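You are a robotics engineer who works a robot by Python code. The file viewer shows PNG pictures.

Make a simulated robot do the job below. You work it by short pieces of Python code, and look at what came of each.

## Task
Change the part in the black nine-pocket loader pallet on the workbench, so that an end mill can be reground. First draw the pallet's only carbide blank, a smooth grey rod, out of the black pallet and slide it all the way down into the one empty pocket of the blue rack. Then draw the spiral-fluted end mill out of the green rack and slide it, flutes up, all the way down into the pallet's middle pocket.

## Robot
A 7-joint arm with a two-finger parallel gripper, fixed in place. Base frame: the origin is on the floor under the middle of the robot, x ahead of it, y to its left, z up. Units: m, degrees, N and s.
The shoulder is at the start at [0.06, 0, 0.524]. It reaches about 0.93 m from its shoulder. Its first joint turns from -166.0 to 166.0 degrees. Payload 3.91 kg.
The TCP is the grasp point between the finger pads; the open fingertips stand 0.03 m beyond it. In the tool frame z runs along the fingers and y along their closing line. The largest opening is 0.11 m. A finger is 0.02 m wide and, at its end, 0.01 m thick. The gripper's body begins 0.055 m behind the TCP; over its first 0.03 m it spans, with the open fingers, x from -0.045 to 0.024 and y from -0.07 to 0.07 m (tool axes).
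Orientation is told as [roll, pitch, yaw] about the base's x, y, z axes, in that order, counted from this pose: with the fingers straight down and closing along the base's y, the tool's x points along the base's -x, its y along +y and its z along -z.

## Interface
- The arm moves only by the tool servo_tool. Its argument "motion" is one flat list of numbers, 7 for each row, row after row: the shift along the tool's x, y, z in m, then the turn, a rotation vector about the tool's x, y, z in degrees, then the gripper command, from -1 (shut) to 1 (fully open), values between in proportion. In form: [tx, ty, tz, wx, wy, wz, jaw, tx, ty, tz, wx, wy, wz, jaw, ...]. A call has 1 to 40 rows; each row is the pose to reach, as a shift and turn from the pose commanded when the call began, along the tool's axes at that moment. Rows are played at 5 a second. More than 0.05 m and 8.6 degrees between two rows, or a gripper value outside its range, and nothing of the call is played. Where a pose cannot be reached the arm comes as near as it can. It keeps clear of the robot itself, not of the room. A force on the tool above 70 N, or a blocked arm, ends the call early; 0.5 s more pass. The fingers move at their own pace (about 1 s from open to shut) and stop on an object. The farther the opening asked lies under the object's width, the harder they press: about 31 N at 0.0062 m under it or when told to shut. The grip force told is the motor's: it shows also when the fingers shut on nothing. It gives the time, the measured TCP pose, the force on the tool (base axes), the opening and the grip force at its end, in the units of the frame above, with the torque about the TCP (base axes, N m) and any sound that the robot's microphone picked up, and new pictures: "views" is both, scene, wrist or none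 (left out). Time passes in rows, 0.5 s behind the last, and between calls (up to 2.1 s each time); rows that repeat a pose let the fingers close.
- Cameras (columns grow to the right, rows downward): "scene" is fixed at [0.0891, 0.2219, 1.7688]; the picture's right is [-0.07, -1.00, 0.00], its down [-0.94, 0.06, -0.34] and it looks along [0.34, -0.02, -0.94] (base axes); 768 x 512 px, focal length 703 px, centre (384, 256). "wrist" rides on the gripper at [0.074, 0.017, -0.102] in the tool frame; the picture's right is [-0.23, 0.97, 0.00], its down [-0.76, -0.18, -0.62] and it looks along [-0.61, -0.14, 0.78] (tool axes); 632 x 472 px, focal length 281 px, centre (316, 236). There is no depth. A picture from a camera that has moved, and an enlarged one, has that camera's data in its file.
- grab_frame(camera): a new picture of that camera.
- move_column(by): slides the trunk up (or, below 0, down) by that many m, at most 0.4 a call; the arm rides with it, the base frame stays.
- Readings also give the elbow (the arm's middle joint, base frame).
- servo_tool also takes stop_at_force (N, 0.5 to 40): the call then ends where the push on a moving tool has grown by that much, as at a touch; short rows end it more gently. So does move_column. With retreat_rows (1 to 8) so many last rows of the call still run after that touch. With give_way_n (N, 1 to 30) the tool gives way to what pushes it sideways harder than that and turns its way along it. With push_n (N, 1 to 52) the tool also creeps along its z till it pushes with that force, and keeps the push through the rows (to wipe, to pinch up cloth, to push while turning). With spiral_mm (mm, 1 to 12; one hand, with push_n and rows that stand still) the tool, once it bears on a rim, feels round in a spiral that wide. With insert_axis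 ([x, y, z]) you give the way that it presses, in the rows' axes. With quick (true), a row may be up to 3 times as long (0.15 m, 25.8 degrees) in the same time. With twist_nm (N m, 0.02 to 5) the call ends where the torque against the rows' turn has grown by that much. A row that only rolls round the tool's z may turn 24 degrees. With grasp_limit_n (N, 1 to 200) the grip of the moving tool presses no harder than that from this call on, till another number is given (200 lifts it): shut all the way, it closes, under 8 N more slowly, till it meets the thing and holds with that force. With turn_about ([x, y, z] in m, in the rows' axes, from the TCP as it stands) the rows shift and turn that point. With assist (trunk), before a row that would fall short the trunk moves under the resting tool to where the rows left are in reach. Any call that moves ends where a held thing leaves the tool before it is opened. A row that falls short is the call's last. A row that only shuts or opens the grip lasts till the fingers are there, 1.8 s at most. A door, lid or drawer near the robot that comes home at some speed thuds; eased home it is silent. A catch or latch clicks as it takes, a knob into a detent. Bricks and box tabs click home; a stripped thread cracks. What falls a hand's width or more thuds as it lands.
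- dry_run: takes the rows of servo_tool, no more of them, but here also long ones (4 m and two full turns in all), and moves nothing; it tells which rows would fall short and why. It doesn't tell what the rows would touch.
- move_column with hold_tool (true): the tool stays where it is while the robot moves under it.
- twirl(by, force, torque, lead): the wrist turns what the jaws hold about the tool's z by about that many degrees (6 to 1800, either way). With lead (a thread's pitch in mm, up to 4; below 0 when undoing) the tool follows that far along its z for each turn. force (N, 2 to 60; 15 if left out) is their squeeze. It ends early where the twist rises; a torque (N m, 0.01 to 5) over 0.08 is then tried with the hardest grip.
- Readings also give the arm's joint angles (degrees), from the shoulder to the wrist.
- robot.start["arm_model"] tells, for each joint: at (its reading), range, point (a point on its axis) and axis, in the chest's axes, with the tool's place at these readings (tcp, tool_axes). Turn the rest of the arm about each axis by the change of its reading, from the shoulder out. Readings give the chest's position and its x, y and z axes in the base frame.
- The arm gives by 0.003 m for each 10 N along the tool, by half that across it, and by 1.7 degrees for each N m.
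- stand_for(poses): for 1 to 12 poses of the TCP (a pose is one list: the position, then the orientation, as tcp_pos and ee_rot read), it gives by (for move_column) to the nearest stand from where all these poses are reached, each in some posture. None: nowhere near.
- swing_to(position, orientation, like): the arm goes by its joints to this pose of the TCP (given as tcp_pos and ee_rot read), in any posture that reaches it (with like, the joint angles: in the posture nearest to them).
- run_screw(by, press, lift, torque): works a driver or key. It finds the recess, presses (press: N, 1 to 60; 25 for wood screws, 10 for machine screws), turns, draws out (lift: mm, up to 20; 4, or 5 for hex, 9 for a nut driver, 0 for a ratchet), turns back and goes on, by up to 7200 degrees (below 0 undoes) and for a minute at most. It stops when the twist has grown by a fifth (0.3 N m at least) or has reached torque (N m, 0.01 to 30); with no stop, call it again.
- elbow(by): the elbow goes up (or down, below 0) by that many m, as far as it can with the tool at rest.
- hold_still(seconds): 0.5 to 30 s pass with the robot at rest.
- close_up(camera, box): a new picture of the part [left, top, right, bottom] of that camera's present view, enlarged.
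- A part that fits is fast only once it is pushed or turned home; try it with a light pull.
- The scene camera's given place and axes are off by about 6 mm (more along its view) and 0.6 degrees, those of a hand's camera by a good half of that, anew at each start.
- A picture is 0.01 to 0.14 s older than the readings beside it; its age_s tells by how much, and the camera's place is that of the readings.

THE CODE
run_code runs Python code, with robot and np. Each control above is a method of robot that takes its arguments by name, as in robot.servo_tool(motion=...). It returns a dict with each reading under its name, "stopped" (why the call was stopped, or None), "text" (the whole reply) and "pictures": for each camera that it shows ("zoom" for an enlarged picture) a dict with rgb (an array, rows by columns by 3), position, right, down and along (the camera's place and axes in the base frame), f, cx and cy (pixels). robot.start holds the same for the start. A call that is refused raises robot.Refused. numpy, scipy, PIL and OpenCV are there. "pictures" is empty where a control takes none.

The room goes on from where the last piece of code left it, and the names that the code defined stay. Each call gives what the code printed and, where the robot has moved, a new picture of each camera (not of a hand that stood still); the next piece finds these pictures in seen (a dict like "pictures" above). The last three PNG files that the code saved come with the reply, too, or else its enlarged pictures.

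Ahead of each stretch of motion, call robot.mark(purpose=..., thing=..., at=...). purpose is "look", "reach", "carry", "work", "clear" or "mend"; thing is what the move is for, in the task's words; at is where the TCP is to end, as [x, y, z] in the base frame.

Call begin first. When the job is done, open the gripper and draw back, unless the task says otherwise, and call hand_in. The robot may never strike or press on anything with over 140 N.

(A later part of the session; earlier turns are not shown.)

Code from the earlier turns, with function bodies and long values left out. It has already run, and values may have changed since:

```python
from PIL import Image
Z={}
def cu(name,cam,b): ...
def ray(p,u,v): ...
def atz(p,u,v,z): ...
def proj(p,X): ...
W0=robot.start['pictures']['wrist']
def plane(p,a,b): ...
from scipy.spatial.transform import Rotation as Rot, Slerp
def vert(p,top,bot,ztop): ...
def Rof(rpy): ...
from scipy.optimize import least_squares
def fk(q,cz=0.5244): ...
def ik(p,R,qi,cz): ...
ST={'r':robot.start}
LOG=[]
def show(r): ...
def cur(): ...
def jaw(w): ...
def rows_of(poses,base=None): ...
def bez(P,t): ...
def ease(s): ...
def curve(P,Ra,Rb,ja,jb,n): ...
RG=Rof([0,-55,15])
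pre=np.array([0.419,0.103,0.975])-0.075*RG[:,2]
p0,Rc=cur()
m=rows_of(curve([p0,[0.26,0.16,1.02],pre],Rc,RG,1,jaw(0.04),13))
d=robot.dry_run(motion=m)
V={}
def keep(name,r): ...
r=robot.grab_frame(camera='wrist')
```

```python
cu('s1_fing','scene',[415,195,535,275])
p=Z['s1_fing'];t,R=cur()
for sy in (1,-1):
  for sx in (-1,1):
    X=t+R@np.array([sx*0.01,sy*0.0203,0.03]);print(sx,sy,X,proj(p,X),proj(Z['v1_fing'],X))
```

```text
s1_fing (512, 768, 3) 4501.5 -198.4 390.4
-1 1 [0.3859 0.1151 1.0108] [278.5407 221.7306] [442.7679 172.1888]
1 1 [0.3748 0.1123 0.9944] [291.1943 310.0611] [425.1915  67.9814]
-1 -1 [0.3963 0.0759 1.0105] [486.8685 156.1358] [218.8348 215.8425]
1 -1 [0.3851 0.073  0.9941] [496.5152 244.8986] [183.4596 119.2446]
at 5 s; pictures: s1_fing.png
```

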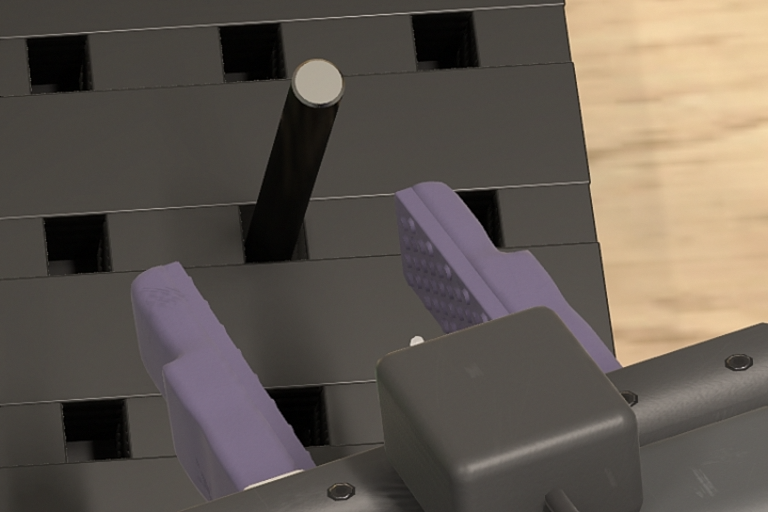

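```python
import cv2
from scipy import ndimage as ni
# observations: (camera kind, picture, tcp pose or None, point spec, uv, sigma px)
OBS=[]
def add(kind,p,pose,spec,uv,s=1.0): OBS.append((kind,p,pose,spec,np.array(uv,float),s))
# rack point spec: (rack, i (pitch units along x), j (along y), a, b (corner signs), kind 'p' pocket /'c' outer corner / 'b' bottom outer corner)
zb,zg,zu=Z['black'],Z['green'],Z['blue']
for (i,j),uv in {(1,1):(242.5,137.5),(1,0):(361.5,130.3),(1,-1):(480.5,123),(0,1):(253.5,248),(0,-1):(495,233),(-1,1):(265.7,362.5),(-1,0):(388,355),(-1,-1):(510,347)}.items(): add('s',zb,None,('black',i,j,0,0,'p'),uv)
for (a,b),uv in {(1,1):(160,72.5),(1,-1):(547,50),(-1,1):(193.5,443),(-1,-1):(599.5,417)}.items(): add('s',zb,None,('black',a,b,a,b,'c'),uv)
for (i,j),uv in {(1,1.5):(192.5,150),(1,.5):(313,142.5),(1,-.5):(433,135.3),(1,-1.5):(553,128.3),(0,1.5):(194,261.7),(0,.5):(316,254),(0,-1.5):(559.7,239),(-1,1.5):(195.3,377.3),(-1,.5):(319.5,369.3),(-1,-.5):(443,361.3),(-1,-1.5):(566.5,353.5)}.items(): add('s',zg,None,('green',i,j,0,0,'p'),uv)
for (a,b),uv in {(1,1):(114.5,85),(1,-1):(625.5,54.5),(-1,1):(114.5,458.5),(-1,-1):(651,424)}.items(): add('s',zg,None,('green',a,1.5*b,a,b,'c'),uv)
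for (a,b),uv in {(1,-1):(630,84),(-1,1):(133.5,451),(-1,-1):(624.5,420)}.items(): add('s',zu,None,('blue',a,1.5*b,a,b,'c'),uv)
for (a,b),uv in {(1,1):(465,209),(1,-1):(545,204),(-1,1):(463.5,282.5),(-1,-1):(543.5,277.5)}.items(): add('s',Z['u1'],None,('blue',-1,-1.5,a,b,'p'),uv,1.5)
for (a,b),uv in {(1,1):(268,364),(-1,1):(279,468),(-1,-1):(394,461)}.items(): add('s',Z['b1'],None,('black',0,0,a,b,'p'),uv,2)
P1=cur()
vb,vg=Z['v1_black'],Z['v1_green']
for (a,b),uv in {(-1,-1):(16,100),(-1,1):(618,31),(1,-1):(199,294),(1,1):(492,248.5)}.items(): add('w',vb,P1,('black',a,b,a,b,'c'),uv)
def quad(kind,p,pose,rack,i,j,uvs,s=1.0):
    # order in wrist picture: near-right(-,-), near-left(-,+), far-left(+,+), far-right(+,-)
    for (a,b),uv in zip([(-1,-1),(-1,1),(1,1),(1,-1)],uvs):
        if uv is not None: add(kind,p,pose,(rack,i,j,a,b,'p'),uv,s)
quad('w',vb,P1,'black',-1,-1,[(149,142),(202,135.5),(214.5,162),(165,168.5)])
quad('w',vb,P1,'black',-1,0,[(314,121),(364,115.5),(364.5,142),(318,148.5)])
quad('w',vb,P1,'black',-1,1,[(468.5,102),(515.5,96),(505.5,123.5),(461,129.5)])
quad('w',vb,P1,'black',0,-1,[(198,215),(238,210),(245,225.5),(207,231)])
quad('w',vb,P1,'black',0,1,[(446,181),(483,175.5),(477,192),(442,197)])
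quad('w',vb,P1,'black',1,-1,[(227.5,261.5),(260,257),(265,267.5),(234,272)])
quad('w',vb,P1,'black',1,1,[(431,231),(462,226.5),(458,238),(428.5,242.5)])
quad('w',vg,P1,'green',-1,-1.5,[(283,101),(329.5,95.5),(293,127),(249,133)])
quad('w',vg,P1,'green',-1,-.5,[(431,82),(475,76),(431,109),(389,114)])
quad('w',vg,P1,'green',-1,.5,[(570,63.5),(612,58),(562,90.5),(522,96)])
quad('w',vg,P1,'green',0,-1.5,[(183,192.5),(220,187),(197,207),(161,212.5)])
quad('w',vg,P1,'green',0,.5,[(421,158),(455,153),(425,174),(392,178.5)])
quad('w',vg,P1,'green',0,1.5,[(534,142),(567,137),(530,158.5),(498,163)])
quad('w',vg,P1,'green',1,-1.5,[(115,254),(146,249.5),(129,264),(99,268.5)])
add('w',vg,P1,('green',-1,-1.5,-1,-1,'c'),(270,48));add('w',vg,P1,('green',1,-1.5,1,-1,'c'),(30,296))
# finger corners (sx, sy, opening)
add('w',Z['v1_fing'],P1,('f',1,-1,0.0407),(177,137),3);add('w',Z['v1_fing'],P1,('f',-1,-1,0.0407),(212,227),3);add('w',Z['v1_fing'],P1,('f',1,1,0.0407),(421,84),3)
add('s',Z['s1_fing'],P1,('f',-1,1,0.0407),(179,262),4);add('s',Z['s1_fing'],P1,('f',-1,-1,0.0407),(396,193),4);add('s',Z['s1_fing'],P1,('f',1,-1,0.0407),(405,275),5)
P0=(np.array(robot.start['tcp_pos']),Rof(robot.start['ee_rot']))
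add('w',W0,P0,('f',1,-1,0.1102),(213.5,203.5),1.2);add('w',W0,P0,('f',-1,-1,0.1102),(227.5,229),1.2);add('w',W0,P0,('f',1,1,0.1102),(415,160),1.2);add('w',W0,P0,('f',-1,1,0.1102),(415.5,193),1.5)
RK={'black':12,'green':15,'blue':18}
x0=np.r_[np.zeros(12),.41,.09,0,.42,.28,0,.42,.5,0,.935,.04,.0065,.026,.009,.03,0.,0.]
def camfix(x,kind,p,pose):
    C=np.array([p['right'],p['down'],p['along']]).T;o=np.array(p['position'])
    if kind=='s': o=o+x[0:3];C=Rot.from_rotvec(x[3:6]).as_matrix()@C
    else: o=o+pose[1]@x[6:9];C=Rot.from_rotvec(pose[1]@x[9:12]).as_matrix()@C
    return dict(position=o,right=C[:,0],down=C[:,1],along=C[:,2],f=p['f'],cx=p['cx'],cy=p['cy'])
def point(x,spec,pose=None):
    if spec[0]=='f':
        _,sx,sy,w=spec;return pose[0]+pose[1]@np.array([sx*x[25]+x[28],sy*(w/2+x[27]),x[26]])
    rk,i,j,a,b,k=spec;n=RK[rk];h=x[23] if k=='p' else x[24]
    l=np.array([i*x[22]+a*h,j*x[22]+b*h]);c,s=np.cos(x[n+2]),np.sin(x[n+2])
    return np.array([x[n]+c*l[0]-s*l[1],x[n+1]+s*l[0]+c*l[1],x[21]])
def res(x):
    o=[(proj(camfix(x,k,p,pose),point(x,sp,pose))-uv)/s for k,p,pose,sp,uv,s in OBS]
    return np.r_[np.ravel(o),x[0:3]/[.007,.006,.01],x[3:6]/.0105,x[6:9]/.0035,x[9:12]/.006,(x[25]-.0095)/.001,(x[26]-.03)/.001,x[27]/.001,x[28]/.0005]
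def solve():
    global X
    s=least_squares(res,x0,x_scale=.001);X=s.x;sd=np.sqrt(np.diag(np.linalg.inv(s.jac.T@s.jac)))
    print('rms',np.sqrt(np.mean(s.fun**2)));print('scene',X[:3],np.degrees(X[3:6]));print('wrist',X[6:9],np.degrees(X[9:12]))
    for k,n in RK.items():print(k,X[n:n+2],np.degrees(X[n+2]),sd[n:n+2])
    print(X[21:],sd[21:]);e=s.fun[:2*len(OBS)].reshape(-1,2)
    for o,ee in zip(OBS,e):
        if np.abs(ee).max()>2.2: print(o[0],o[3],ee)
solve()
```

```text
rms 0.9159323830112757
scene [-0.0008 -0.005   0.0085] [-0.8616 -0.1739  0.0902]
wrist [ 0.0044  0.0027 -0.0044] [0.0753 0.2557 0.0036]
black [0.4223 0.086 ] 0.33208243055992903 [0.0011 0.0003]
green [0.4311 0.2864] 0.3884907927788116 [0.0015 0.0016]
blue [0.4296 0.5067] 0.3190209772923769 [0.0023 0.0033]
[ 0.9287  0.0401  0.0061  0.0257  0.0097  0.0305  0.0007 -0.0001] [0.001  0.0003 0.0001 0.0002 0.0003 0.001  0.0003 0.0005]
s ('black', 0, 0, -1, -1, 'p') [-3.1907 -1.4084]
w ('green', -1, 0.5, -1, -1, 'p') [ 2.8393 -0.189 ]
w ('green', 0, 0.5, -1, -1, 'p') [ 2.2656 -0.5178]
w ('green', 0, 0.5, -1, 1, 'p') [ 2.8607 -0.4964]
w ('green', 0, 0.5, 1, 1, 'p') [-3.7686  0.6862]
w ('green', 0, 0.5, 1, -1, 'p') [-3.7547  1.0309]
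w ('green', 0, 1.5, -1, 1, 'p') [ 2.2329 -0.5238]
w ('green', 0, 1.5, 1, 1, 'p') [-2.4332  0.5689]
at 5 s; pictures: none, as the robot has not moved
```

```python
def tri(rays):
    A=np.zeros((3,3));b=np.zeros(3)
    for o,d in rays:
        d=d/np.linalg.norm(d);M=np.eye(3)-np.outer(d,d);A+=M;b+=M@o
    P=np.linalg.solve(A,b)
    return P,[np.linalg.norm(np.cross(P-o,d/np.linalg.norm(d))) for o,d in rays]
SC=lambda p:camfix(X,'s',p,None)
WC=lambda p,pose:camfix(X,'w',p,pose)
print(tri([ray(SC(Z['b1']),409.5,145),ray(WC(Z['v1_fing'],P1),254.5,193.5)]))
print(tri([ray(SC(Z['g1']),346,162),ray(WC(vg,P1),346,421)]))
print(point(X,('green',0,-.5,0,0,'p')),point(X,('blue',-1,-1.5,0,0,'p')))
print(vert(SC(Z['u1']),(663,386),(704,438),X[21]),vert(SC(Z['black']),(599,417),(583,444),X[21]))
for t,b in [((371,290),(-1,-.5)),((497,171),(0,-1.5)),((377,178),(0,-.5)),((248,298),(-1,.5)),((501,63),(1,-1.5))]:
    B=point(X,('blue',*b,0,0,'p'));o,d=ray(SC(zu),*t);s=((B-o)[:2]@d[:2])/(d[:2]@d[:2]);print(B,o+s*d)
```

```text
(array([0.4225, 0.0859, 1.0038]), [np.float64(3.0780360601153064e-05), np.float64(3.078036060114323e-05)])
(array([0.4314, 0.2664, 1.0035]), [np.float64(5.3676590250756304e-05), np.float64(5.3676590250806964e-05)])
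[0.4312 0.2664 0.9287] [0.3898 0.4463 0.9287]
(array([0.3641, 0.4203, 0.9287]), array([0.3641, 0.4203, 0.8998])) (array([0.3569, 0.0197, 0.9287]), array([0.3568, 0.0196, 0.9002]))
[0.3896 0.4864 0.9287] [0.3898 0.4862 1.0042]
[0.4299 0.4465 0.9287] [0.4299 0.4466 1.0045]
[0.4297 0.4866 0.9287] [0.4298 0.4865 1.0043]
[0.3893 0.5265 0.9287] [0.3895 0.5264 1.0038]
[0.47   0.4467 0.9287] [0.47   0.4468 1.0044]
at 5 s; pictures: none, as the robot has not moved
```

```python
G=np.array([0.4224,0.086,0.982])-0.008*RG[:,2]
robot.mark(purpose='reach',thing='carbide blank in the black pallet',at=[float(x) for x in G])
p0,Rc=cur()
m=rows_of(curve([p0,G],Rc,RG,jaw(0.04),jaw(0.026),7))
r=robot.servo_tool(motion=m,views='both');show(r);print(G)
P2=cur()
cu('v2_a','wrist',[150,0,450,224])
cu('s2_fing','scene',[415,175,535,255])
```

```text
stopped None
clock 6.9
tcp_pos [0.4146, 0.0832, 0.9866]
ee_rot [-0.3, -55.0, 15.4]
ft_force [0.4, 0.3, -0.4]
moment [-0.07, 0.0, -0.02]
grip_width 0.0269
grasp_force 0.0
joint angles [-51.9, -28.9, -19.4, 100.5, -26.8, 54.2, 20.0]
chest position [-0.0002, 0.0005, 0.6232]
[0.4161 0.0843 0.9866]
v2_a (472, 632, 3) 591.1 349.7 497.2
s2_fing (512, 768, 3) 4501.5 -198.4 518.4
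at 7 s; pictures: scene, wrist, v2_a.png, s2_fing.png
```

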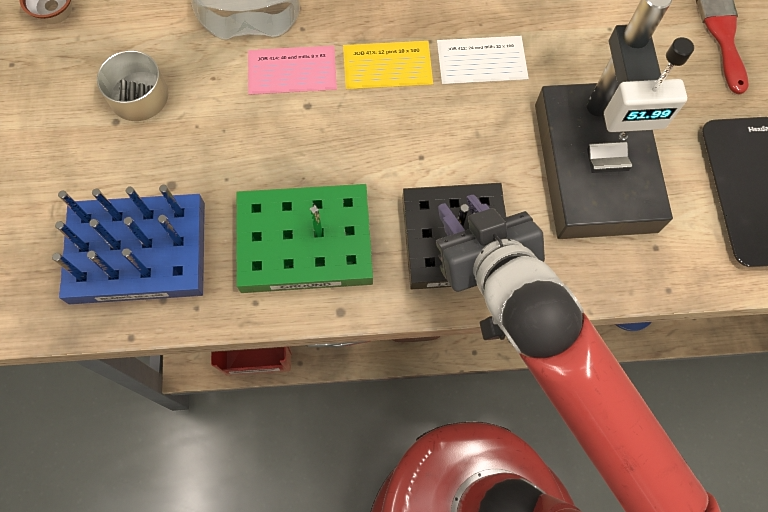

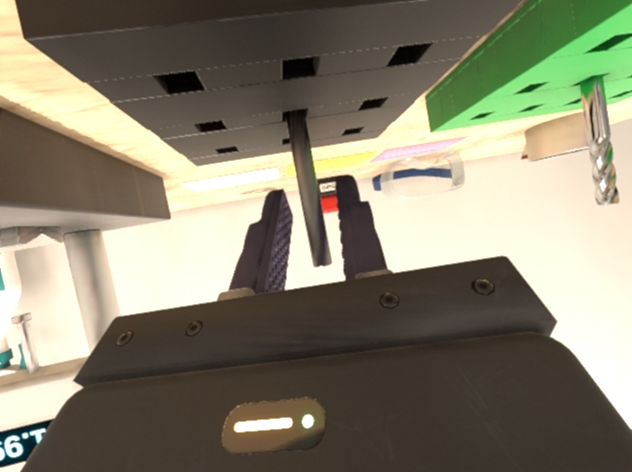

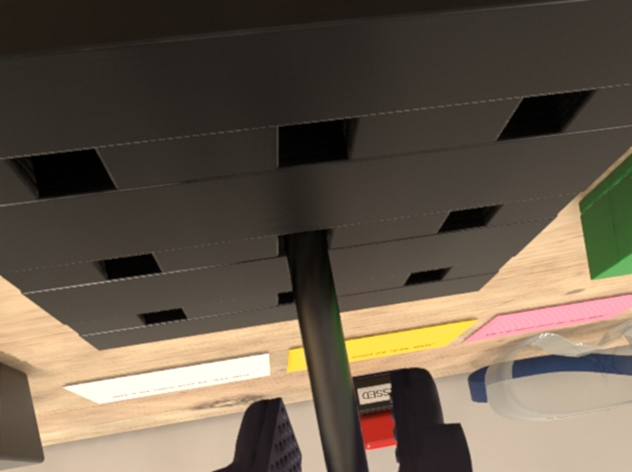

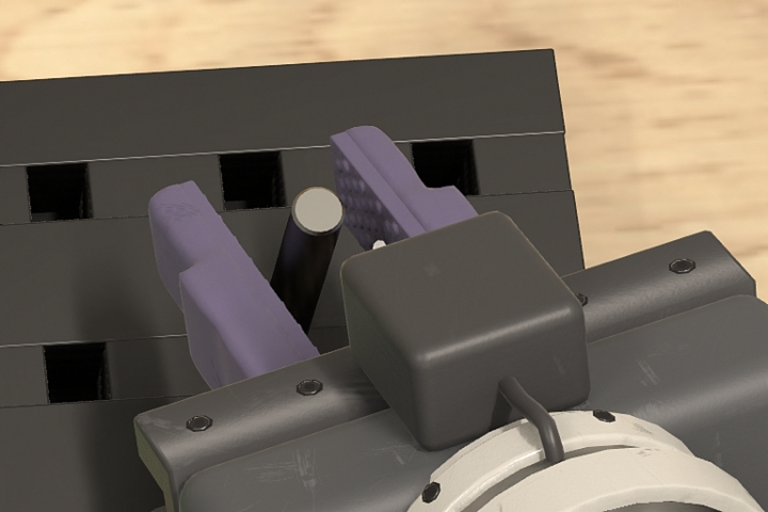

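```python
OBS[:]=[o for o in OBS if not(o[0]=='w' and o[3][:3] in [('green',0,.5),('green',0,1.5),('green',-1,.5)]) and not (o[0]=='s' and o[3]==('black',0,0,-1,-1,'p'))]
va=Z['v2_a']
print(proj(WC(va,P2),point(X,('black',-1,0,-1,-1,'p'))),proj(WC(va,P2),point(X,('black',1,1,1,1,'c'))))
quad('w',va,P2,'black',-1,-1,[(5,159),(95,148.5),(117.5,188.5),(38,199.5)])
quad('w',va,P2,'black',-1,0,[(277.5,127),(359,117),(349.5,158),(278,167.5)])
quad('w',va,P2,'black',-1,1,[(523,97.5),(597,88.5),(562,132),(497,140)])
quad('w',va,P2,'black',0,-1,[(95,261.5),(153,253),(162,272),(109,280)])
quad('w',va,P2,'black',0,1,[(451,212),(503,204.5),(486,225),(437,232.5)])
add('w',va,P2,('black',1,-1,1,-1,'c'),(100,350));add('w',va,P2,('black',1,1,1,1,'c'),(478,290))
add('s',Z['s2_fing'],P2,('f',-1,1,0.0269),(192,180),4);add('s',Z['s2_fing'],P2,('f',-1,-1,0.0269),(331,136),4)
solve()
def intool(P,pose=None):
    t,R=pose or cur();return R.T@(np.array(P)-t)
top=tri([ray(SC(Z['b1']),409.5,145),ray(WC(Z['v1_fing'],P1),254.5,193.5)]);print(top)
print(intool(top[0]),intool(point(X,('black',0,0,0,0,'p'))))
cu('v2_f','wrist',[235,165,395,285])
```

```text
[287.6744 133.9663] [481.6397 294.2223]
rms 1.183356141847836
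scene [0.0027 0.0005 0.0102] [-0.7939 -0.0434 -1.0831]
wrist [ 0.0031  0.0059 -0.0044] [0.9258 0.7343 0.7406]
black [0.4219 0.0855] -0.7544888275707797 [0.0009 0.0003]
green [0.4349 0.2861] -0.8131120916514212 [0.001  0.0007]
blue [0.438  0.5069] -0.8763426973886402 [0.0012 0.0014]
[ 0.9279  0.0402  0.0062  0.0256  0.0097  0.0306  0.0008 -0.    ] [0.0008 0.0001 0.     0.0001 0.0002 0.001  0.0002 0.0005]
w ('black', -1, -1, -1, -1, 'c') [-0.0089 -2.9167]
w ('black', -1, 1, -1, 1, 'c') [-0.0552 -2.8909]
w ('black', -1, -1, -1, -1, 'p') [-0.5108 -2.3525]
w ('black', -1, -1, -1, 1, 'p') [-1.365  -2.3877]
w ('black', -1, 0, -1, 1, 'p') [-1.2211 -2.7084]
w ('black', -1, 1, -1, -1, 'p') [ 0.702  -2.5459]
w ('black', -1, 1, -1, 1, 'p') [-0.1615 -2.328 ]
w ('green', -1, -0.5, 1, 1, 'p') [-2.3067 -0.7464]
w ('green', 1, -1.5, 1, -1, 'c') [-1.1754  2.97  ]
w ('black', -1, -1, -1, -1, 'p') [ 2.7952 -1.1329]
w ('black', -1, -1, 1, -1, 'p') [ 3.6312 -0.5908]
w ('black', -1, 0, 1, 1, 'p') [-1.4675  2.7259]
w ('black', -1, 1, 1, 1, 'p') [-2.1375  2.3279]
w ('black', -1, 1, 1, -1, 'p') [-0.6592  2.2439]
w ('black', 0, -1, 1, 1, 'p') [1.4236 2.3212]
w ('black', 0, 1, 1, 1, 'p') [-0.9067  3.761 ]
w ('black', 0, 1, 1, -1, 'p') [0.9919 2.9323]
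w ('black', 1, -1, 1, -1, 'c') [1.6233 2.5054]
w ('black', 1, 1, 1, 1, 'c') [1.1321 4.1689]
(array([0.4222, 0.0854, 1.0033]), [np.float64(8.723621751902261e-07), np.float64(8.723621751993502e-07)])
[-0.0182  0.0001 -0.0031] [0.0437 0.0004 0.0399]
v2_f (472, 632, 3) 1103.6 319.9 279.3
at 7 s; pictures: v2_f.png
```

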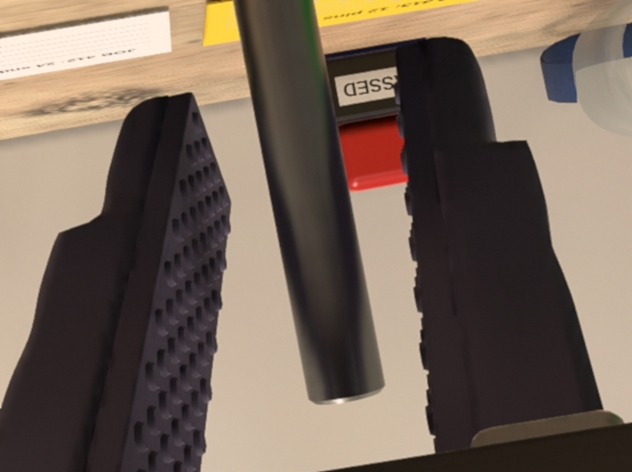

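```python
add('w',Z['v2_f'],P2,('f',1,-1,0.0269),(192,92),3);add('w',Z['v2_f'],P2,('f',-1,-1,0.0269),(231,205),3);add('w',Z['v2_f'],P2,('f',1,1,0.0269),(396,45),3)
POSES=[P0,P1,P2]
def truepose(x,pose):
    if pose is None: return None
    for k,P in enumerate(POSES):
        if P is pose and len(x)>=35+6*k:
            e=x[29+6*k:35+6*k];return pose[0]+e[:3],Rot.from_rotvec(e[3:]).as_matrix()@pose[1]
    return pose
def res(x):
    tp={id(P):truepose(x,P) for P in POSES};tp[id(None)]=None;cams={};o=[]
    for k,p,pose,sp,uv,s in OBS:
        if id(p) not in cams: cams[id(p)]=camfix(x,k,p,tp[id(pose)])
        o.append((proj(cams[id(p)],point(x,sp,tp[id(pose)]))-uv)/s)
    return np.r_[np.ravel(o),x[0:3]/[.007,.006,.01],x[3:6]/.0105,x[6:9]/.0035,x[9:12]/.006,(x[25]-.0095)/.001,(x[26]-.03)/.001,x[27]/.001,x[28]/.0005,(x[22]-.04)/.0002,(x[29:].reshape(-1,6)/([.001]*3+[.006]*3)).ravel()]
def solve():
    global X
    xi=np.r_[X,np.zeros(29+6*len(POSES)-len(X))]
    s=least_squares(res,xi,x_scale=.001);X=s.x;sd=np.sqrt(np.diag(np.linalg.inv(s.jac.T@s.jac)))
    print('rms',np.sqrt(np.mean(s.fun**2)));print('scene',X[:3],np.degrees(X[3:6]));print('wrist',X[6:9],np.degrees(X[9:12]))
    for k,n in RK.items():print(k,X[n:n+2],np.degrees(X[n+2]),sd[n:n+2])
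    print(X[21:29])
    for e in X[29:].reshape(-1,6): print(' pose err',e[:3],np.degrees(e[3:]))
    e=s.fun[:2*len(OBS)].reshape(-1,2)
    for o,ee in zip(OBS,e):
        if np.abs(ee).max()>2.5: print(o[0],o[3],ee)
WC=lambda p,pose:camfix(X,'w',p,truepose(X,pose))
solve()
top=tri([ray(SC(Z['b1']),409.5,145),ray(WC(Z['v1_fing'],P1),254.5,193.5),ray(WC(Z['v2_f'],P2),347,396)]);print(top)
T=truepose(X,P2)
print(intool(top[0],T),intool(point(X,('black',0,0,0,0,'p')),T))
```

```text
rms 1.0045715116475413
scene [-0.0015 -0.0008  0.0125] [-0.8378 -0.0189 -0.9399]
wrist [ 0.0037  0.0058 -0.0099] [0.8203 0.474  0.6127]
black [0.4171 0.0846] -0.6068884159128937 [0.001  0.0006]
green [0.4296 0.2849] -0.6531835686184991 [0.0012 0.0009]
blue [0.4321 0.5053] -0.730866882458872 [0.0015 0.0013]
[ 0.9315  0.0401  0.0062  0.0256  0.0098  0.0271  0.0011 -0.0001]
 pose err [ 0.0011 -0.0003  0.0005] [ 0.0124 -0.072  -0.0864]
 pose err [-0.0022 -0.      0.0002] [ 0.1439 -1.4846  0.446 ]
 pose err [-0.0002 -0.0004  0.0005] [-0.2149  1.4776 -0.5631]
w ('black', -1, -1, 1, -1, 'p') [ 3.237  -1.0011]
w ('black', 0, 1, 1, 1, 'p') [-0.9279  2.7889]
w ('black', 1, 1, 1, 1, 'c') [1.0398 2.7835]
(array([0.4173, 0.0846, 1.0068]), [np.float64(5.511330604314042e-05), np.float64(0.00022408123321099552), np.float64(0.00021365010457256826)])
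[-0.0178  0.001  -0.009 ] [0.0428 0.0011 0.0356]
at 7 s; pictures: none, as the robot has not moved
```

```python
def camfix(x,kind,p,pose):
    C=np.array([p['right'],p['down'],p['along']]).T;o=np.array(p['position'])
    if kind=='s': o=o+x[0:3];C=Rot.from_rotvec(x[3:6]).as_matrix()@C
    else: o=pose[0]+pose[1]@(CAMo+x[6:9]);C=pose[1]@Rot.from_rotvec(x[9:12]).as_matrix()@CAMR
    return dict(position=o,right=C[:,0],down=C[:,1],along=C[:,2],f=p['f'],cx=p['cx'],cy=p['cy'])
oo=[];RR=[]
for p,P in [(W0,P0),(vb,P1),(va,P2)]:
    oo.append(P[1].T@(p['position']-P[0]));RR.append(P[1].T@np.array([p['right'],p['down'],p['along']]).T)
print(oo);CAMo=np.mean(oo,0);CAMR=Rot.from_matrix(RR).mean().as_matrix()
X=x0.copy();solve()
top=tri([ray(SC(Z['b1']),409.5,145),ray(WC(Z['v1_fing'],P1),254.5,193.5),ray(WC(Z['v2_f'],P2),347,396)]);print(top)
T=truepose(X,P2)
print(intool(top[0],T),intool(point(X,('black',0,0,0,0,'p')),T))
```

```text
[array([ 0.073 ,  0.0165, -0.1006]), array([ 0.0745,  0.0176, -0.1018]), array([ 0.075 ,  0.0168, -0.1007])]
rms 0.7151587816498395
scene [-0.0003 -0.0051  0.0045] [-0.8884 -0.2119  0.0215]
wrist [ 0.0043  0.0032 -0.0044] [0.0628 0.1282 0.1015]
black [0.4216 0.0858] 0.2878343203035976 [0.0012 0.0008]
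green [0.4305 0.2851] 0.30577288482431975 [0.0016 0.0011]
blue [0.4292 0.5042] 0.2633183739778458 [0.0025 0.0019]
[ 0.9294  0.0399  0.0062  0.0255  0.0097  0.0304  0.0009 -0.0001]
 pose err [-0. -0.  0.] [-0. -0. -0.]
 pose err [-0.0007  0.0002  0.0001] [-0.1861  0.0516  0.0664]
 pose err [ 0.0007 -0.     -0.0001] [ 0.0324 -0.0347 -0.1568]
w ('black', -1, -1, 1, -1, 'p') [ 2.5081 -0.4229]
w ('black', 0, -1, -1, -1, 'p') [-2.6157 -0.7982]
(array([0.4215, 0.0858, 1.0044]), [np.float64(9.148598953219076e-05), np.float64(0.00023045069431404532), np.float64(0.00023581004490132176)])
[-0.0185  0.0009 -0.0048] [0.0429 0.0011 0.0383]
at 7 s; pictures: none, as the robot has not moved
```

```python
r=robot.servo_tool(motion=[0,0.0008,0.001,0,0,0,jaw(0.016), 0,0.0008,0.001,0,0,0,-1],views='both');show(r);print(r['text'])
P3=cur()
cu('v3_a','wrist',[200,50,400,200])
cu('s3_fing','scene',[415,175,535,255])
```

```text
stopped None
clock 7.6
tcp_pos [0.4156, 0.0839, 0.9861]
ee_rot [-0.3, -55.0, 15.4]
ft_force [-1.2, 0.1, 0.3]
moment [-0.03, 0.07, 0.01]
grip_width 0.0094
grasp_force 31.1
joint angles [-51.9, -28.7, -19.4, 100.5, -26.8, 54.1, 20.0]
chest position [-0.0003, 0.0005, 0.6233]
clock: 7.6
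tcp_pos: [0.4156, 0.0839, 0.9861]
ee_rot: [-0.3, -55.0, 15.4]
ft_force: [-1.2, 0.1, 0.3]
moment: [-0.03, 0.07, 0.01]
grip_width: 0.0094
grasp_force: 31.1
joint angles: [-51.9, -28.7, -19.4, 100.5, -26.8, 54.1, 20.0]
elbow: [-0.0207, -0.1226, 0.968]
joints allow a turn about the tool's z of: [190.0, -220.0]
trunk travel left (down, up): [-0.179, 0.011]
chest position: [-0.0003, 0.0005, 0.6233]
chest axes: [[1.0, 0.0, 0.0001], [0.0, 1.0, -0.0006], [-0.0001, 0.0006, 1.0]]
v3_a (472, 632, 3) 882.9 366.3 585.3
s3_fing (512, 768, 3) 4501.5 -198.4 518.4
at 8 s; pictures: scene, wrist, v3_a.png, s3_fing.png
```

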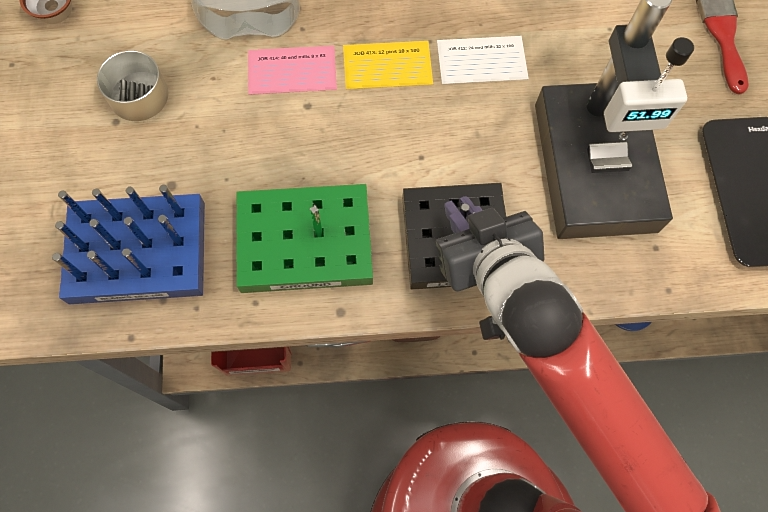

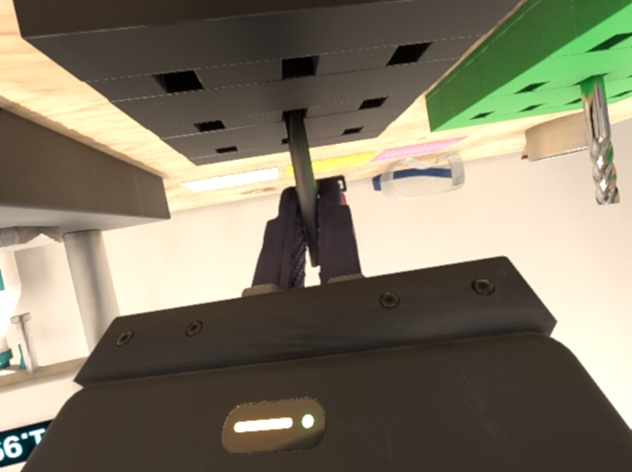

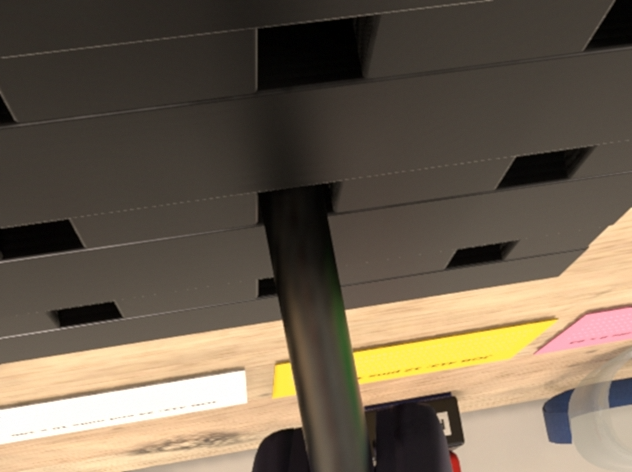

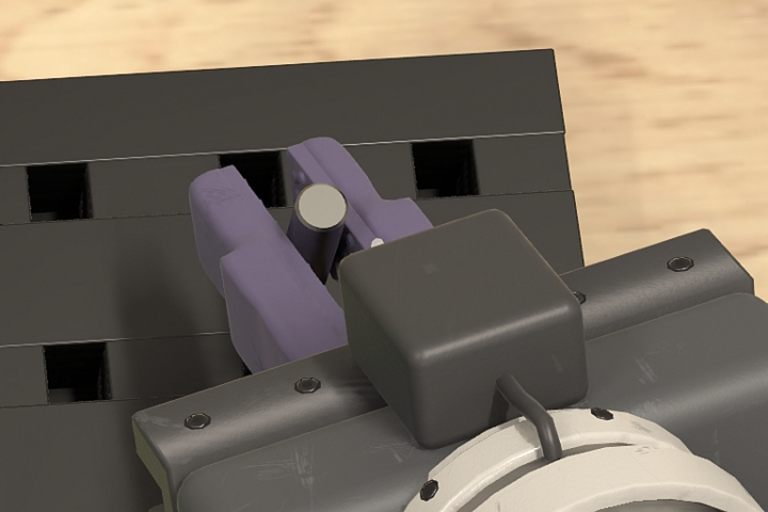

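```python
p3,R3=P3
off=np.r_[point(X,('black',0,0,0,0,'p'))[:2]-p3[:2],0];print(off)
up=p3+[0,0,0.038]
robot.mark(purpose='work',thing='draw the carbide blank out of the black pallet',at=[float(x) for x in up])
r=robot.servo_tool(motion=rows_of([(p3+[0,0,0.038*i/8],R3,-1) for i in range(1,9)]),stop_at_force=10,views='wrist');show(r)
P4=cur();W4=r['pictures']['wrist'];Image.fromarray(W4['rgb']).save('w4.png')
B=point(X,('blue',-1,-1.5,0,0,'p'));H=np.r_[(B-off)[:2],1.021]
mc=rows_of(curve([P4[0],[0.375,0.14,1.045],[0.365,0.38,1.045],H],P4[1],P4[1],-1,-1,16))
print(H,robot.dry_run(motion=mc)['text'])
cu('v4_a','wrist',[190,0,390,150])
```

```text
[0.006  0.0019 0.    ]
stopped None
clock 9.6
tcp_pos [0.4144, 0.0844, 1.0234]
ee_rot [-0.3, -55.0, 15.4]
ft_force [0.1, 0.5, -0.9]
moment [-0.02, 0.0, -0.01]
grip_width 0.0094
grasp_force 31.0
joint angles [-54.0, -26.5, -20.0, 92.4, -25.8, 59.8, 18.3]
chest position [-0.0001, 0.0005, 0.6234]
[0.3836 0.4423 1.021 ] every row is in reach
v4_a (472, 632, 3) 882.9 397.8 742.6
at 10 s; pictures: scene, wrist, w4.png, v4_a.png
```

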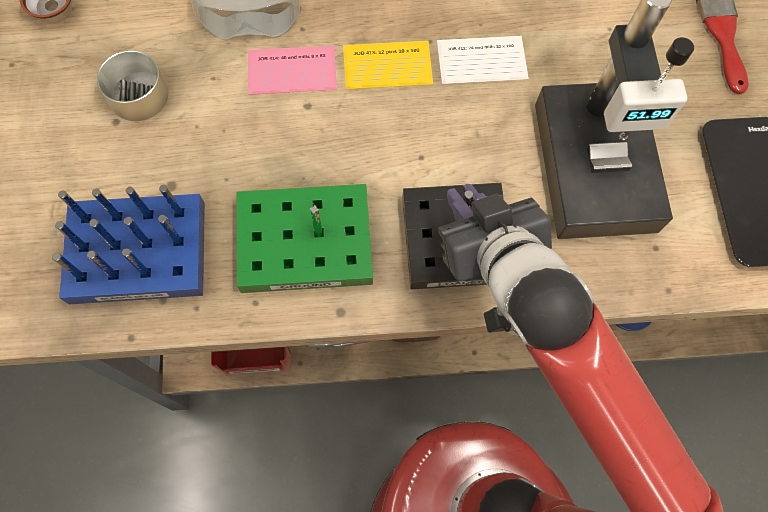

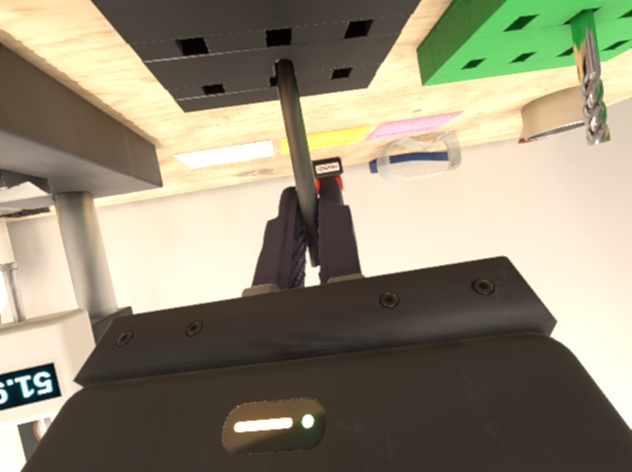

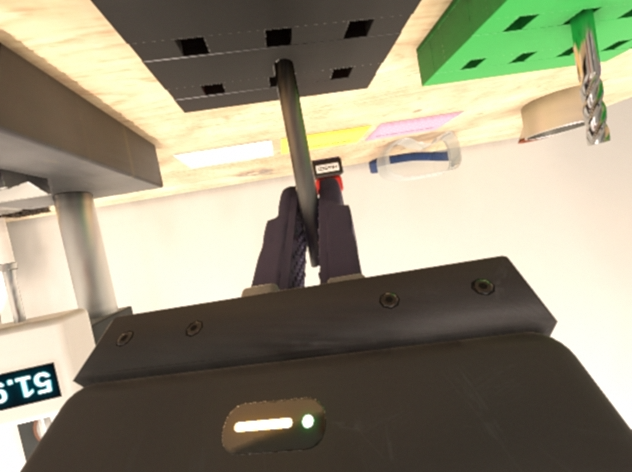

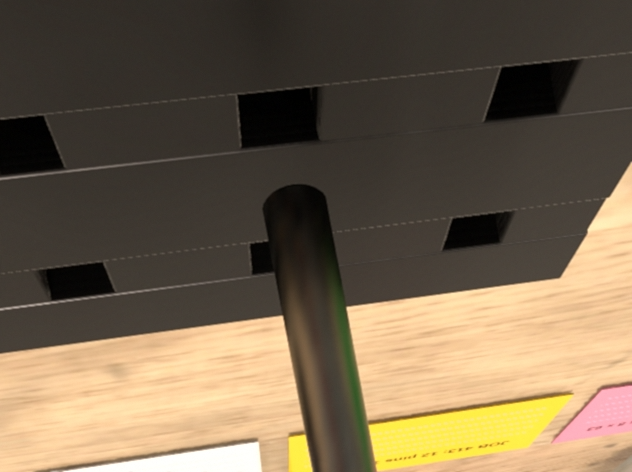

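```python
cu('s4_fing','scene',[415,165,535,245])
robot.mark(purpose='carry',thing='carbide blank to the empty pocket of the blue rack',at=[float(x) for x in H])
r=robot.servo_tool(motion=mc,views='both');show(r)
P5=cur()
cu('v5_a','wrist',[190,0,390,150])
cu('s5_fing','scene',[110,200,230,280])
```

```text
s4_fing (512, 768, 3) 4501.5 -198.4 582.4
stopped None
clock 13.9
tcp_pos [0.3855, 0.4435, 1.0225]
ee_rot [-0.4, -54.9, 15.5]
ft_force [0.0, 0.2, -2.4]
moment [0.01, 0.01, 0.01]
grip_width 0.0094
grasp_force 30.6
joint angles [-58.9, 12.9, 12.4, 56.1, -46.4, 76.6, 51.4]
chest position [0.0008, 0.0017, 0.6228]
v5_a (472, 632, 3) 882.9 397.8 742.6
s5_fing (512, 768, 3) 4501.5 1753.6 358.4
at 14 s; pictures: scene, wrist, s4_fing.png, v5_a.png, s5_fing.png
```

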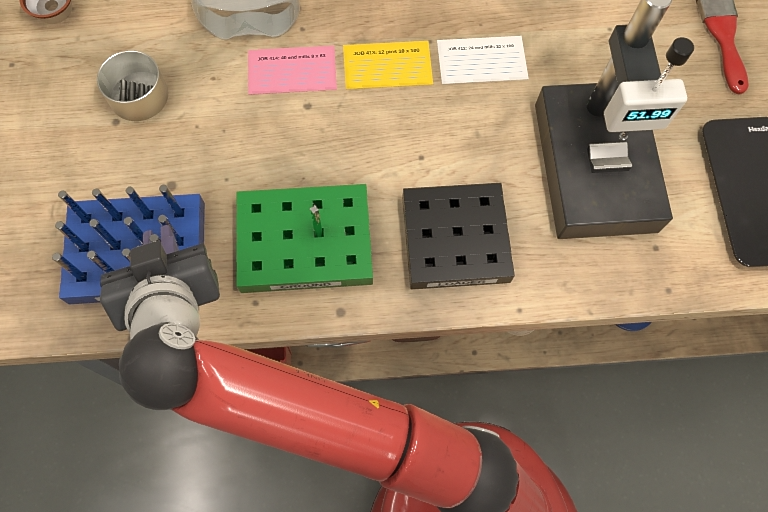

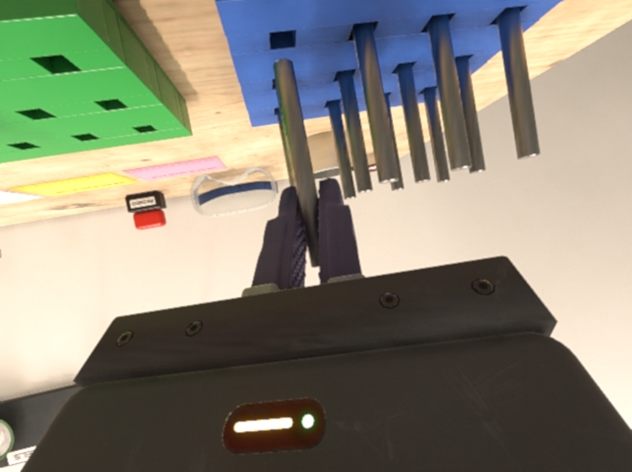

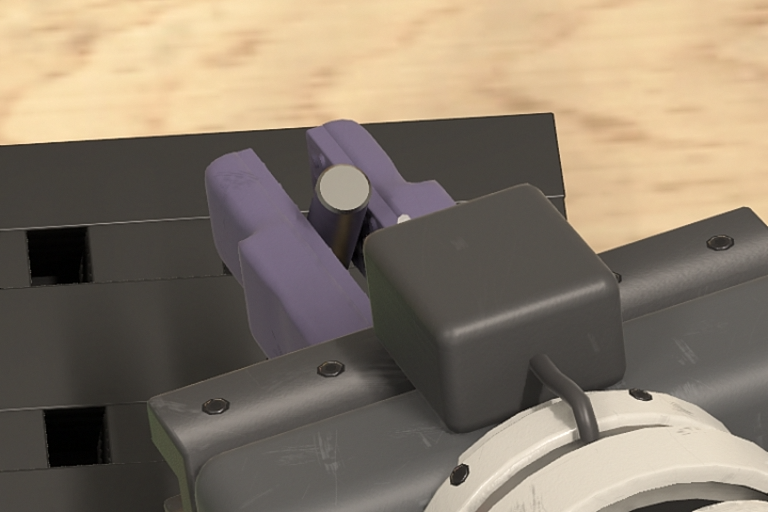

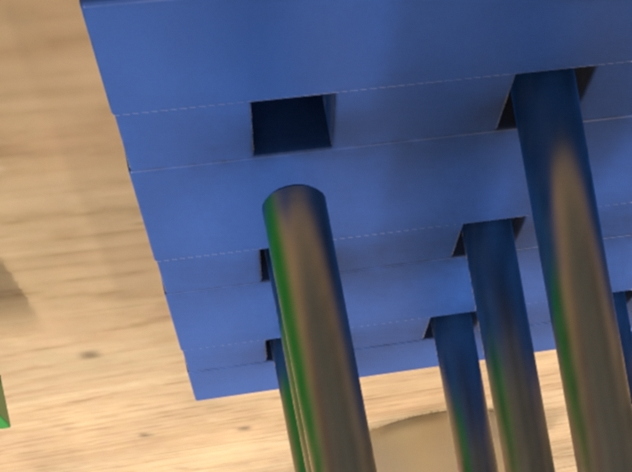

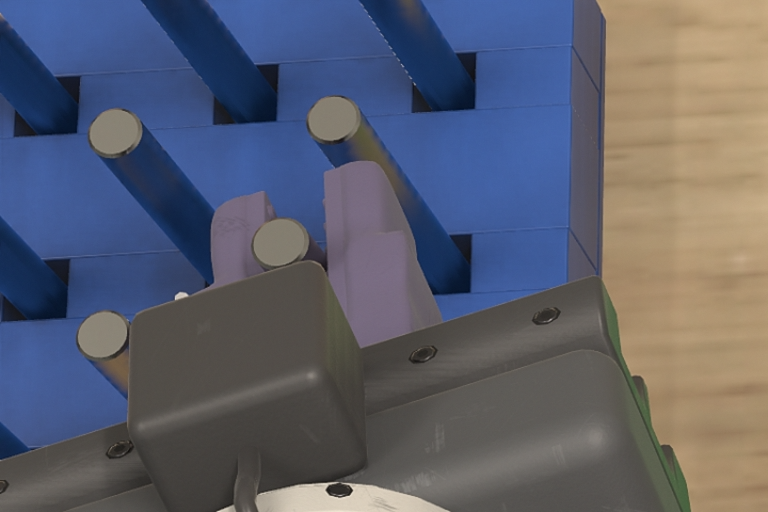

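```python
POSES+= [P3,P4,P5]
v3,v4,v5=Z['v3_a'],Z['v4_a'],Z['v5_a'];W5=r['pictures']['wrist']
quad('w',v3,P3,'black',-1,0,[(256,29),(380,13.5),(364,77),(257,91)],1.3)
quad('w',v3,P3,'black',0,0,[(257.5,193),(341,181.5),(335,211.5),(258,223)],1.3)
quad('w',v3,P3,'black',0,1,[(515,157),(594,146),(569,178),(497,188.5)],1.3)
add('w',v3,P3,('black',1,1,1,1,'c'),(557,276),1.3)
quad('w',v4,P4,'black',0,0,[(236.5,94.5),(324,85.5),(319,140),(241,149.5)],1.3)
quad('w',v4,P4,'black',0,1,[(500,66.5),(582,58),(557,113),(484,121.5)],1.3)
quad('w',v4,P4,'black',0,-1,[None,(45,115),(66,169.5),None],1.3)
quad('w',v4,P4,'black',1,1,[(451,218),(515,210),(502,241.5),(443,249)],1.3)
quad('w',v4,P4,'black',1,-1,[(34,270),(103,261),(116,292.5),(52,301)],1.3)
add('w',v4,P4,('black',1,1,1,1,'c'),(560,277),1.3)
quad('w',v5,P5,'blue',-1,-1.5,[(251,102),(337,93),(332,147),(254,156)],1.0)
quad('w',v5,P5,'blue',-1,-.5,[(514,74.5),(596,66),None,(496,129.5)],1.3)
quad('w',v5,P5,'blue',0,-.5,[(462,224),(526,216.5),None,(452,257)],1.3)
quad('w',v5,P5,'blue',0,-1.5,[(260,249.5),None,None,(262,281.5)],1.3)
add('w',v5,P5,('blue',1,-1.5,1,-1,'c'),(196,400),1.3)
add('w',W5,P5,('green',1,1.5,1,1,'c'),(193,135.5),1)
add('w',W5,P5,('green',-1,1.5,0,0,'p'),(56.5,64.5),1);add('w',W5,P5,('green',0,1.5,0,0,'p'),(111,104.5),1)
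add('s',Z['s3_fing'],P3,('f',-1,1,0.0094),(234,165),4);add('s',Z['s3_fing'],P3,('f',-1,-1,0.0094),(287,147),4)
add('s',Z['s4_fing'],P4,('f',-1,1,0.0094),(251,148),4);add('s',Z['s4_fing'],P4,('f',-1,-1,0.0094),(306,130),4)
add('s',Z['s5_fing'],P5,('f',-1,1,0.0094),(265,190),4);add('s',Z['s5_fing'],P5,('f',-1,-1,0.0094),(324,172),4)
solve()
def toolray(c,uv,P):
    o,d=ray(c,*uv);t,R=truepose(X,P);return R.T@(o-t),R.T@d
tp=tri([toolray(SC(Z['s3_fing']),(321.5,206.5),P3),toolray(SC(Z['s4_fing']),(343,188),P4),toolray(SC(Z['s5_fing']),(281,242.5),P5)]);print('top in tool',tp)
o,d=toolray(WC(v5,P5),(295,204),P5)
for P,sp in [(P4,('black',0,0,0,0,'p')),(P5,('blue',-1,-1.5,0,0,'p'))]:
    print('pocket in tool',intool(point(X,sp),truepose(X,P)),'world off',point(X,sp)-truepose(X,P)[0])
print('grasp world off',point(X,('black',0,0,0,0,'p'))-truepose(X,P3)[0])
cu('v5_b','wrist',[230,15,340,97])
cu('v5_c','wrist',[255,190,365,272])
```

```text
rms 0.7330613311757266
scene [-0.0012 -0.004   0.0078] [-0.8405 -0.1905 -0.1222]
wrist [ 0.0046  0.0035 -0.0048] [0.1388 0.1163 0.1697]
black [0.4214 0.0863] 0.14725252903252506 [0.001  0.0006]
green [0.4308 0.2864] 0.16364284029108345 [0.001  0.0006]
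blue [0.4302 0.5064] 0.13370264195035947 [0.0014 0.001 ]
[ 0.9292  0.04    0.0062  0.0257  0.0098  0.0305  0.001  -0.0001]
 pose err [-0. -0.  0.] [ 0.  0. -0.]
 pose err [-0.0011  0.0007  0.0001] [-0.1858  0.0607  0.0354]
 pose err [ 0.0005  0.0003 -0.0001] [ 0.0196 -0.0361 -0.1961]
 pose err [ 0.0001 -0.      0.0004] [ 0.0108 -0.0276 -0.0062]
 pose err [ 0.0008 -0.0001  0.0002] [ 0.0563 -0.0129 -0.1339]
 pose err [-0.0003 -0.0007 -0.0007] [0.0172 0.0509 0.0564]
w ('black', 0, -1, -1, -1, 'p') [-2.8275 -0.8632]
top in tool (array([-0.0178, -0.0002, -0.0038]), [np.float64(0.0002161242212504637), np.float64(0.00023103079365019134), np.float64(2.015872271099097e-05)])
pocket in tool [0.0737 0.0005 0.0594] world off [ 0.0062  0.002  -0.0944]
pocket in tool [0.0724 0.0024 0.0581] world off [ 0.0051  0.0035 -0.0926]
grasp world off [ 0.0057  0.0024 -0.0573]
v5_b (472, 632, 3) 1612.0 494.1 1270.2
v5_c (472, 632, 3) 1612.0 350.5 264.7
at 14 s; pictures: v5_b.png, v5_c.png
```

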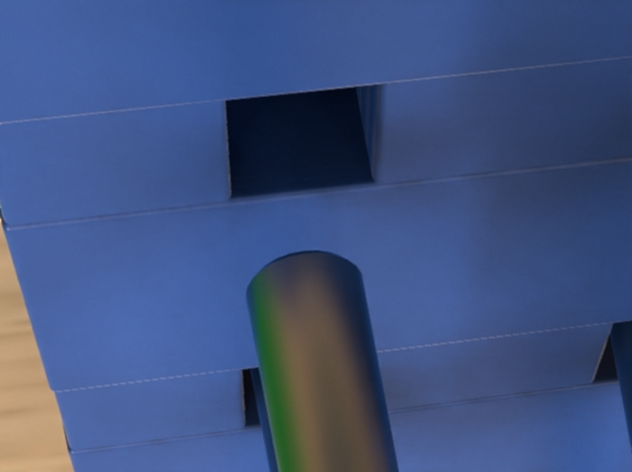

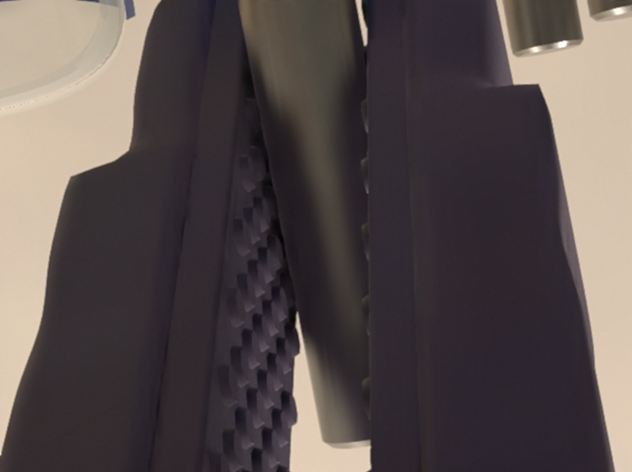

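```python
def tipfrom(p,P,uv,top,L):
    o,d=toolray(WC(p,P),uv,P);a=d@d;b=2*d@(o-top);c=(o-top)@(o-top)-L*L
    return [(s,o+s*d) for s in np.roots([a,b,c])]
T5=truepose(X,P5)
for s,t in tipfrom(Z['v5_b'],P5,(304.5,286),tp[0],0.0995):
    print(s,t,'axis',T5[1]@(t-tp[0]),'tip world off',T5[1]@t,'width px',1612*.01/s)
B=point(X,('blue',-1,-1.5,0,0,'p'))
c=WC(Z['v5_b'],P5)
print([proj(c,point(X,('blue',-1,-1.5,a,b,'p'))) for a,b in [(-1,-1),(-1,1),(1,1),(1,-1)]])
def overlay(name,c,rgb,tipw,axis,k=2):
    im=cv2.resize(rgb,None,fx=k,fy=k,interpolation=cv2.INTER_CUBIC)
    for h in (0,0.006,0.012):
        for a in np.linspace(0,2*np.pi,40):
            u=proj(c,tipw+axis*h+0.005*np.array([np.cos(a),np.sin(a),0]))*k
            cv2.circle(im,(int(round(u[0])),int(round(u[1]))),1,(255,255,0),-1)
    Image.fromarray(im).save(name)
s,t=max(tipfrom(Z['v5_b'],P5,(304.5,286),tp[0],0.0995),key=lambda a:a[0])
TIP=t
overlay('ov.png',c,Z['v5_b']['rgb'],T5[0]+T5[1]@t,np.array([0,0,1.]))
print('needed',B-(T5[0]+T5[1]@t))
```

```text
0.13770650810173568 [ 0.063  -0.0001  0.0542] axis [ 0.001   0.     -0.0995] tip world off [ 0.0079  0.0017 -0.0827] width px 117.06055307197802
0.05368793442683899 [ 0.0726  0.0125 -0.0434] axis [-0.0847 -0.0101 -0.0512] tip world off [-0.0778 -0.0084 -0.0344] width px 300.25368217447186
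[array([226.0632,  99.7433]), array([380.8403,  83.8438]), array([373.0509, 184.2407]), array([231.859 , 199.7915])]
needed [-0.0029  0.0018 -0.0099]
at 14 s; pictures: ov.png
```

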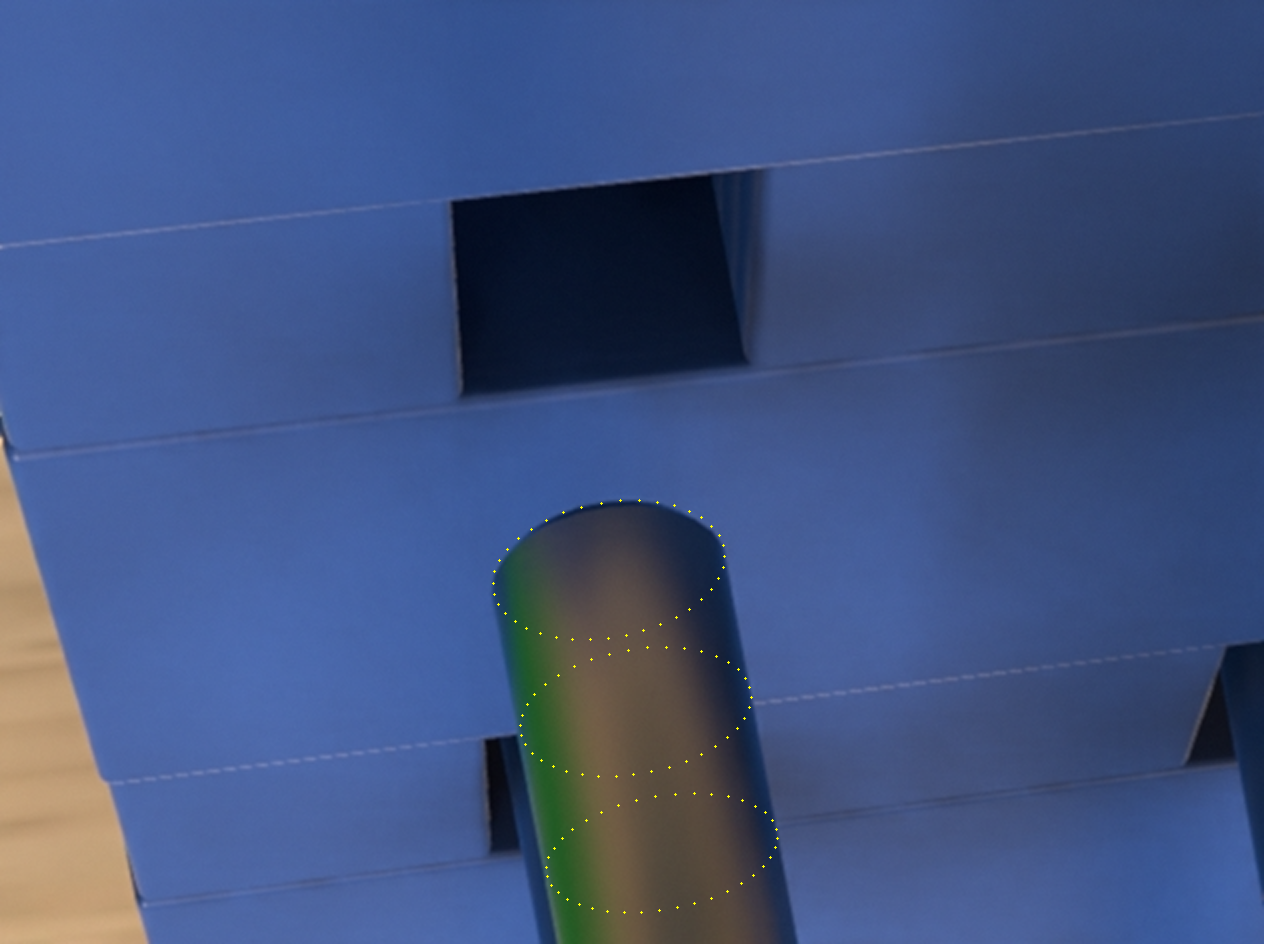

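```python
def rel(ds,j=-1):
    p,R=cur();return rows_of([(p+np.array(d),R,j) for d in ds])
robot.mark(purpose='carry',thing='carbide blank into the empty pocket of the blue rack',at=[0.3838,0.4455,0.987])
r=robot.servo_tool(motion=rel([[-0.0012,0.0014,-0.004],[-0.0017,0.002,-0.0085]]),stop_at_force=5,views='both');show(r)
P6=cur()
cu('v6_b','wrist',[230,15,340,97])
cu('s6_fing','scene',[110,200,230,280])
```

```text
stopped None
clock 14.7
tcp_pos [0.3848, 0.4443, 1.0133]
ee_rot [-0.6, -55.0, 15.5]
ft_force [-0.2, 0.9, -1.0]
moment [0.0, 0.02, 0.03]
grip_width 0.0094
grasp_force 30.6
joint angles [-59.0, 12.1, 12.3, 58.9, -46.8, 75.2, 53.1]
chest position [0.0008, 0.0017, 0.6228]
v6_b (472, 632, 3) 1612.0 494.1 1270.2
s6_fing (512, 768, 3) 4501.5 1753.6 358.4
at 15 s; pictures: scene, wrist, v6_b.png, s6_fing.png
```

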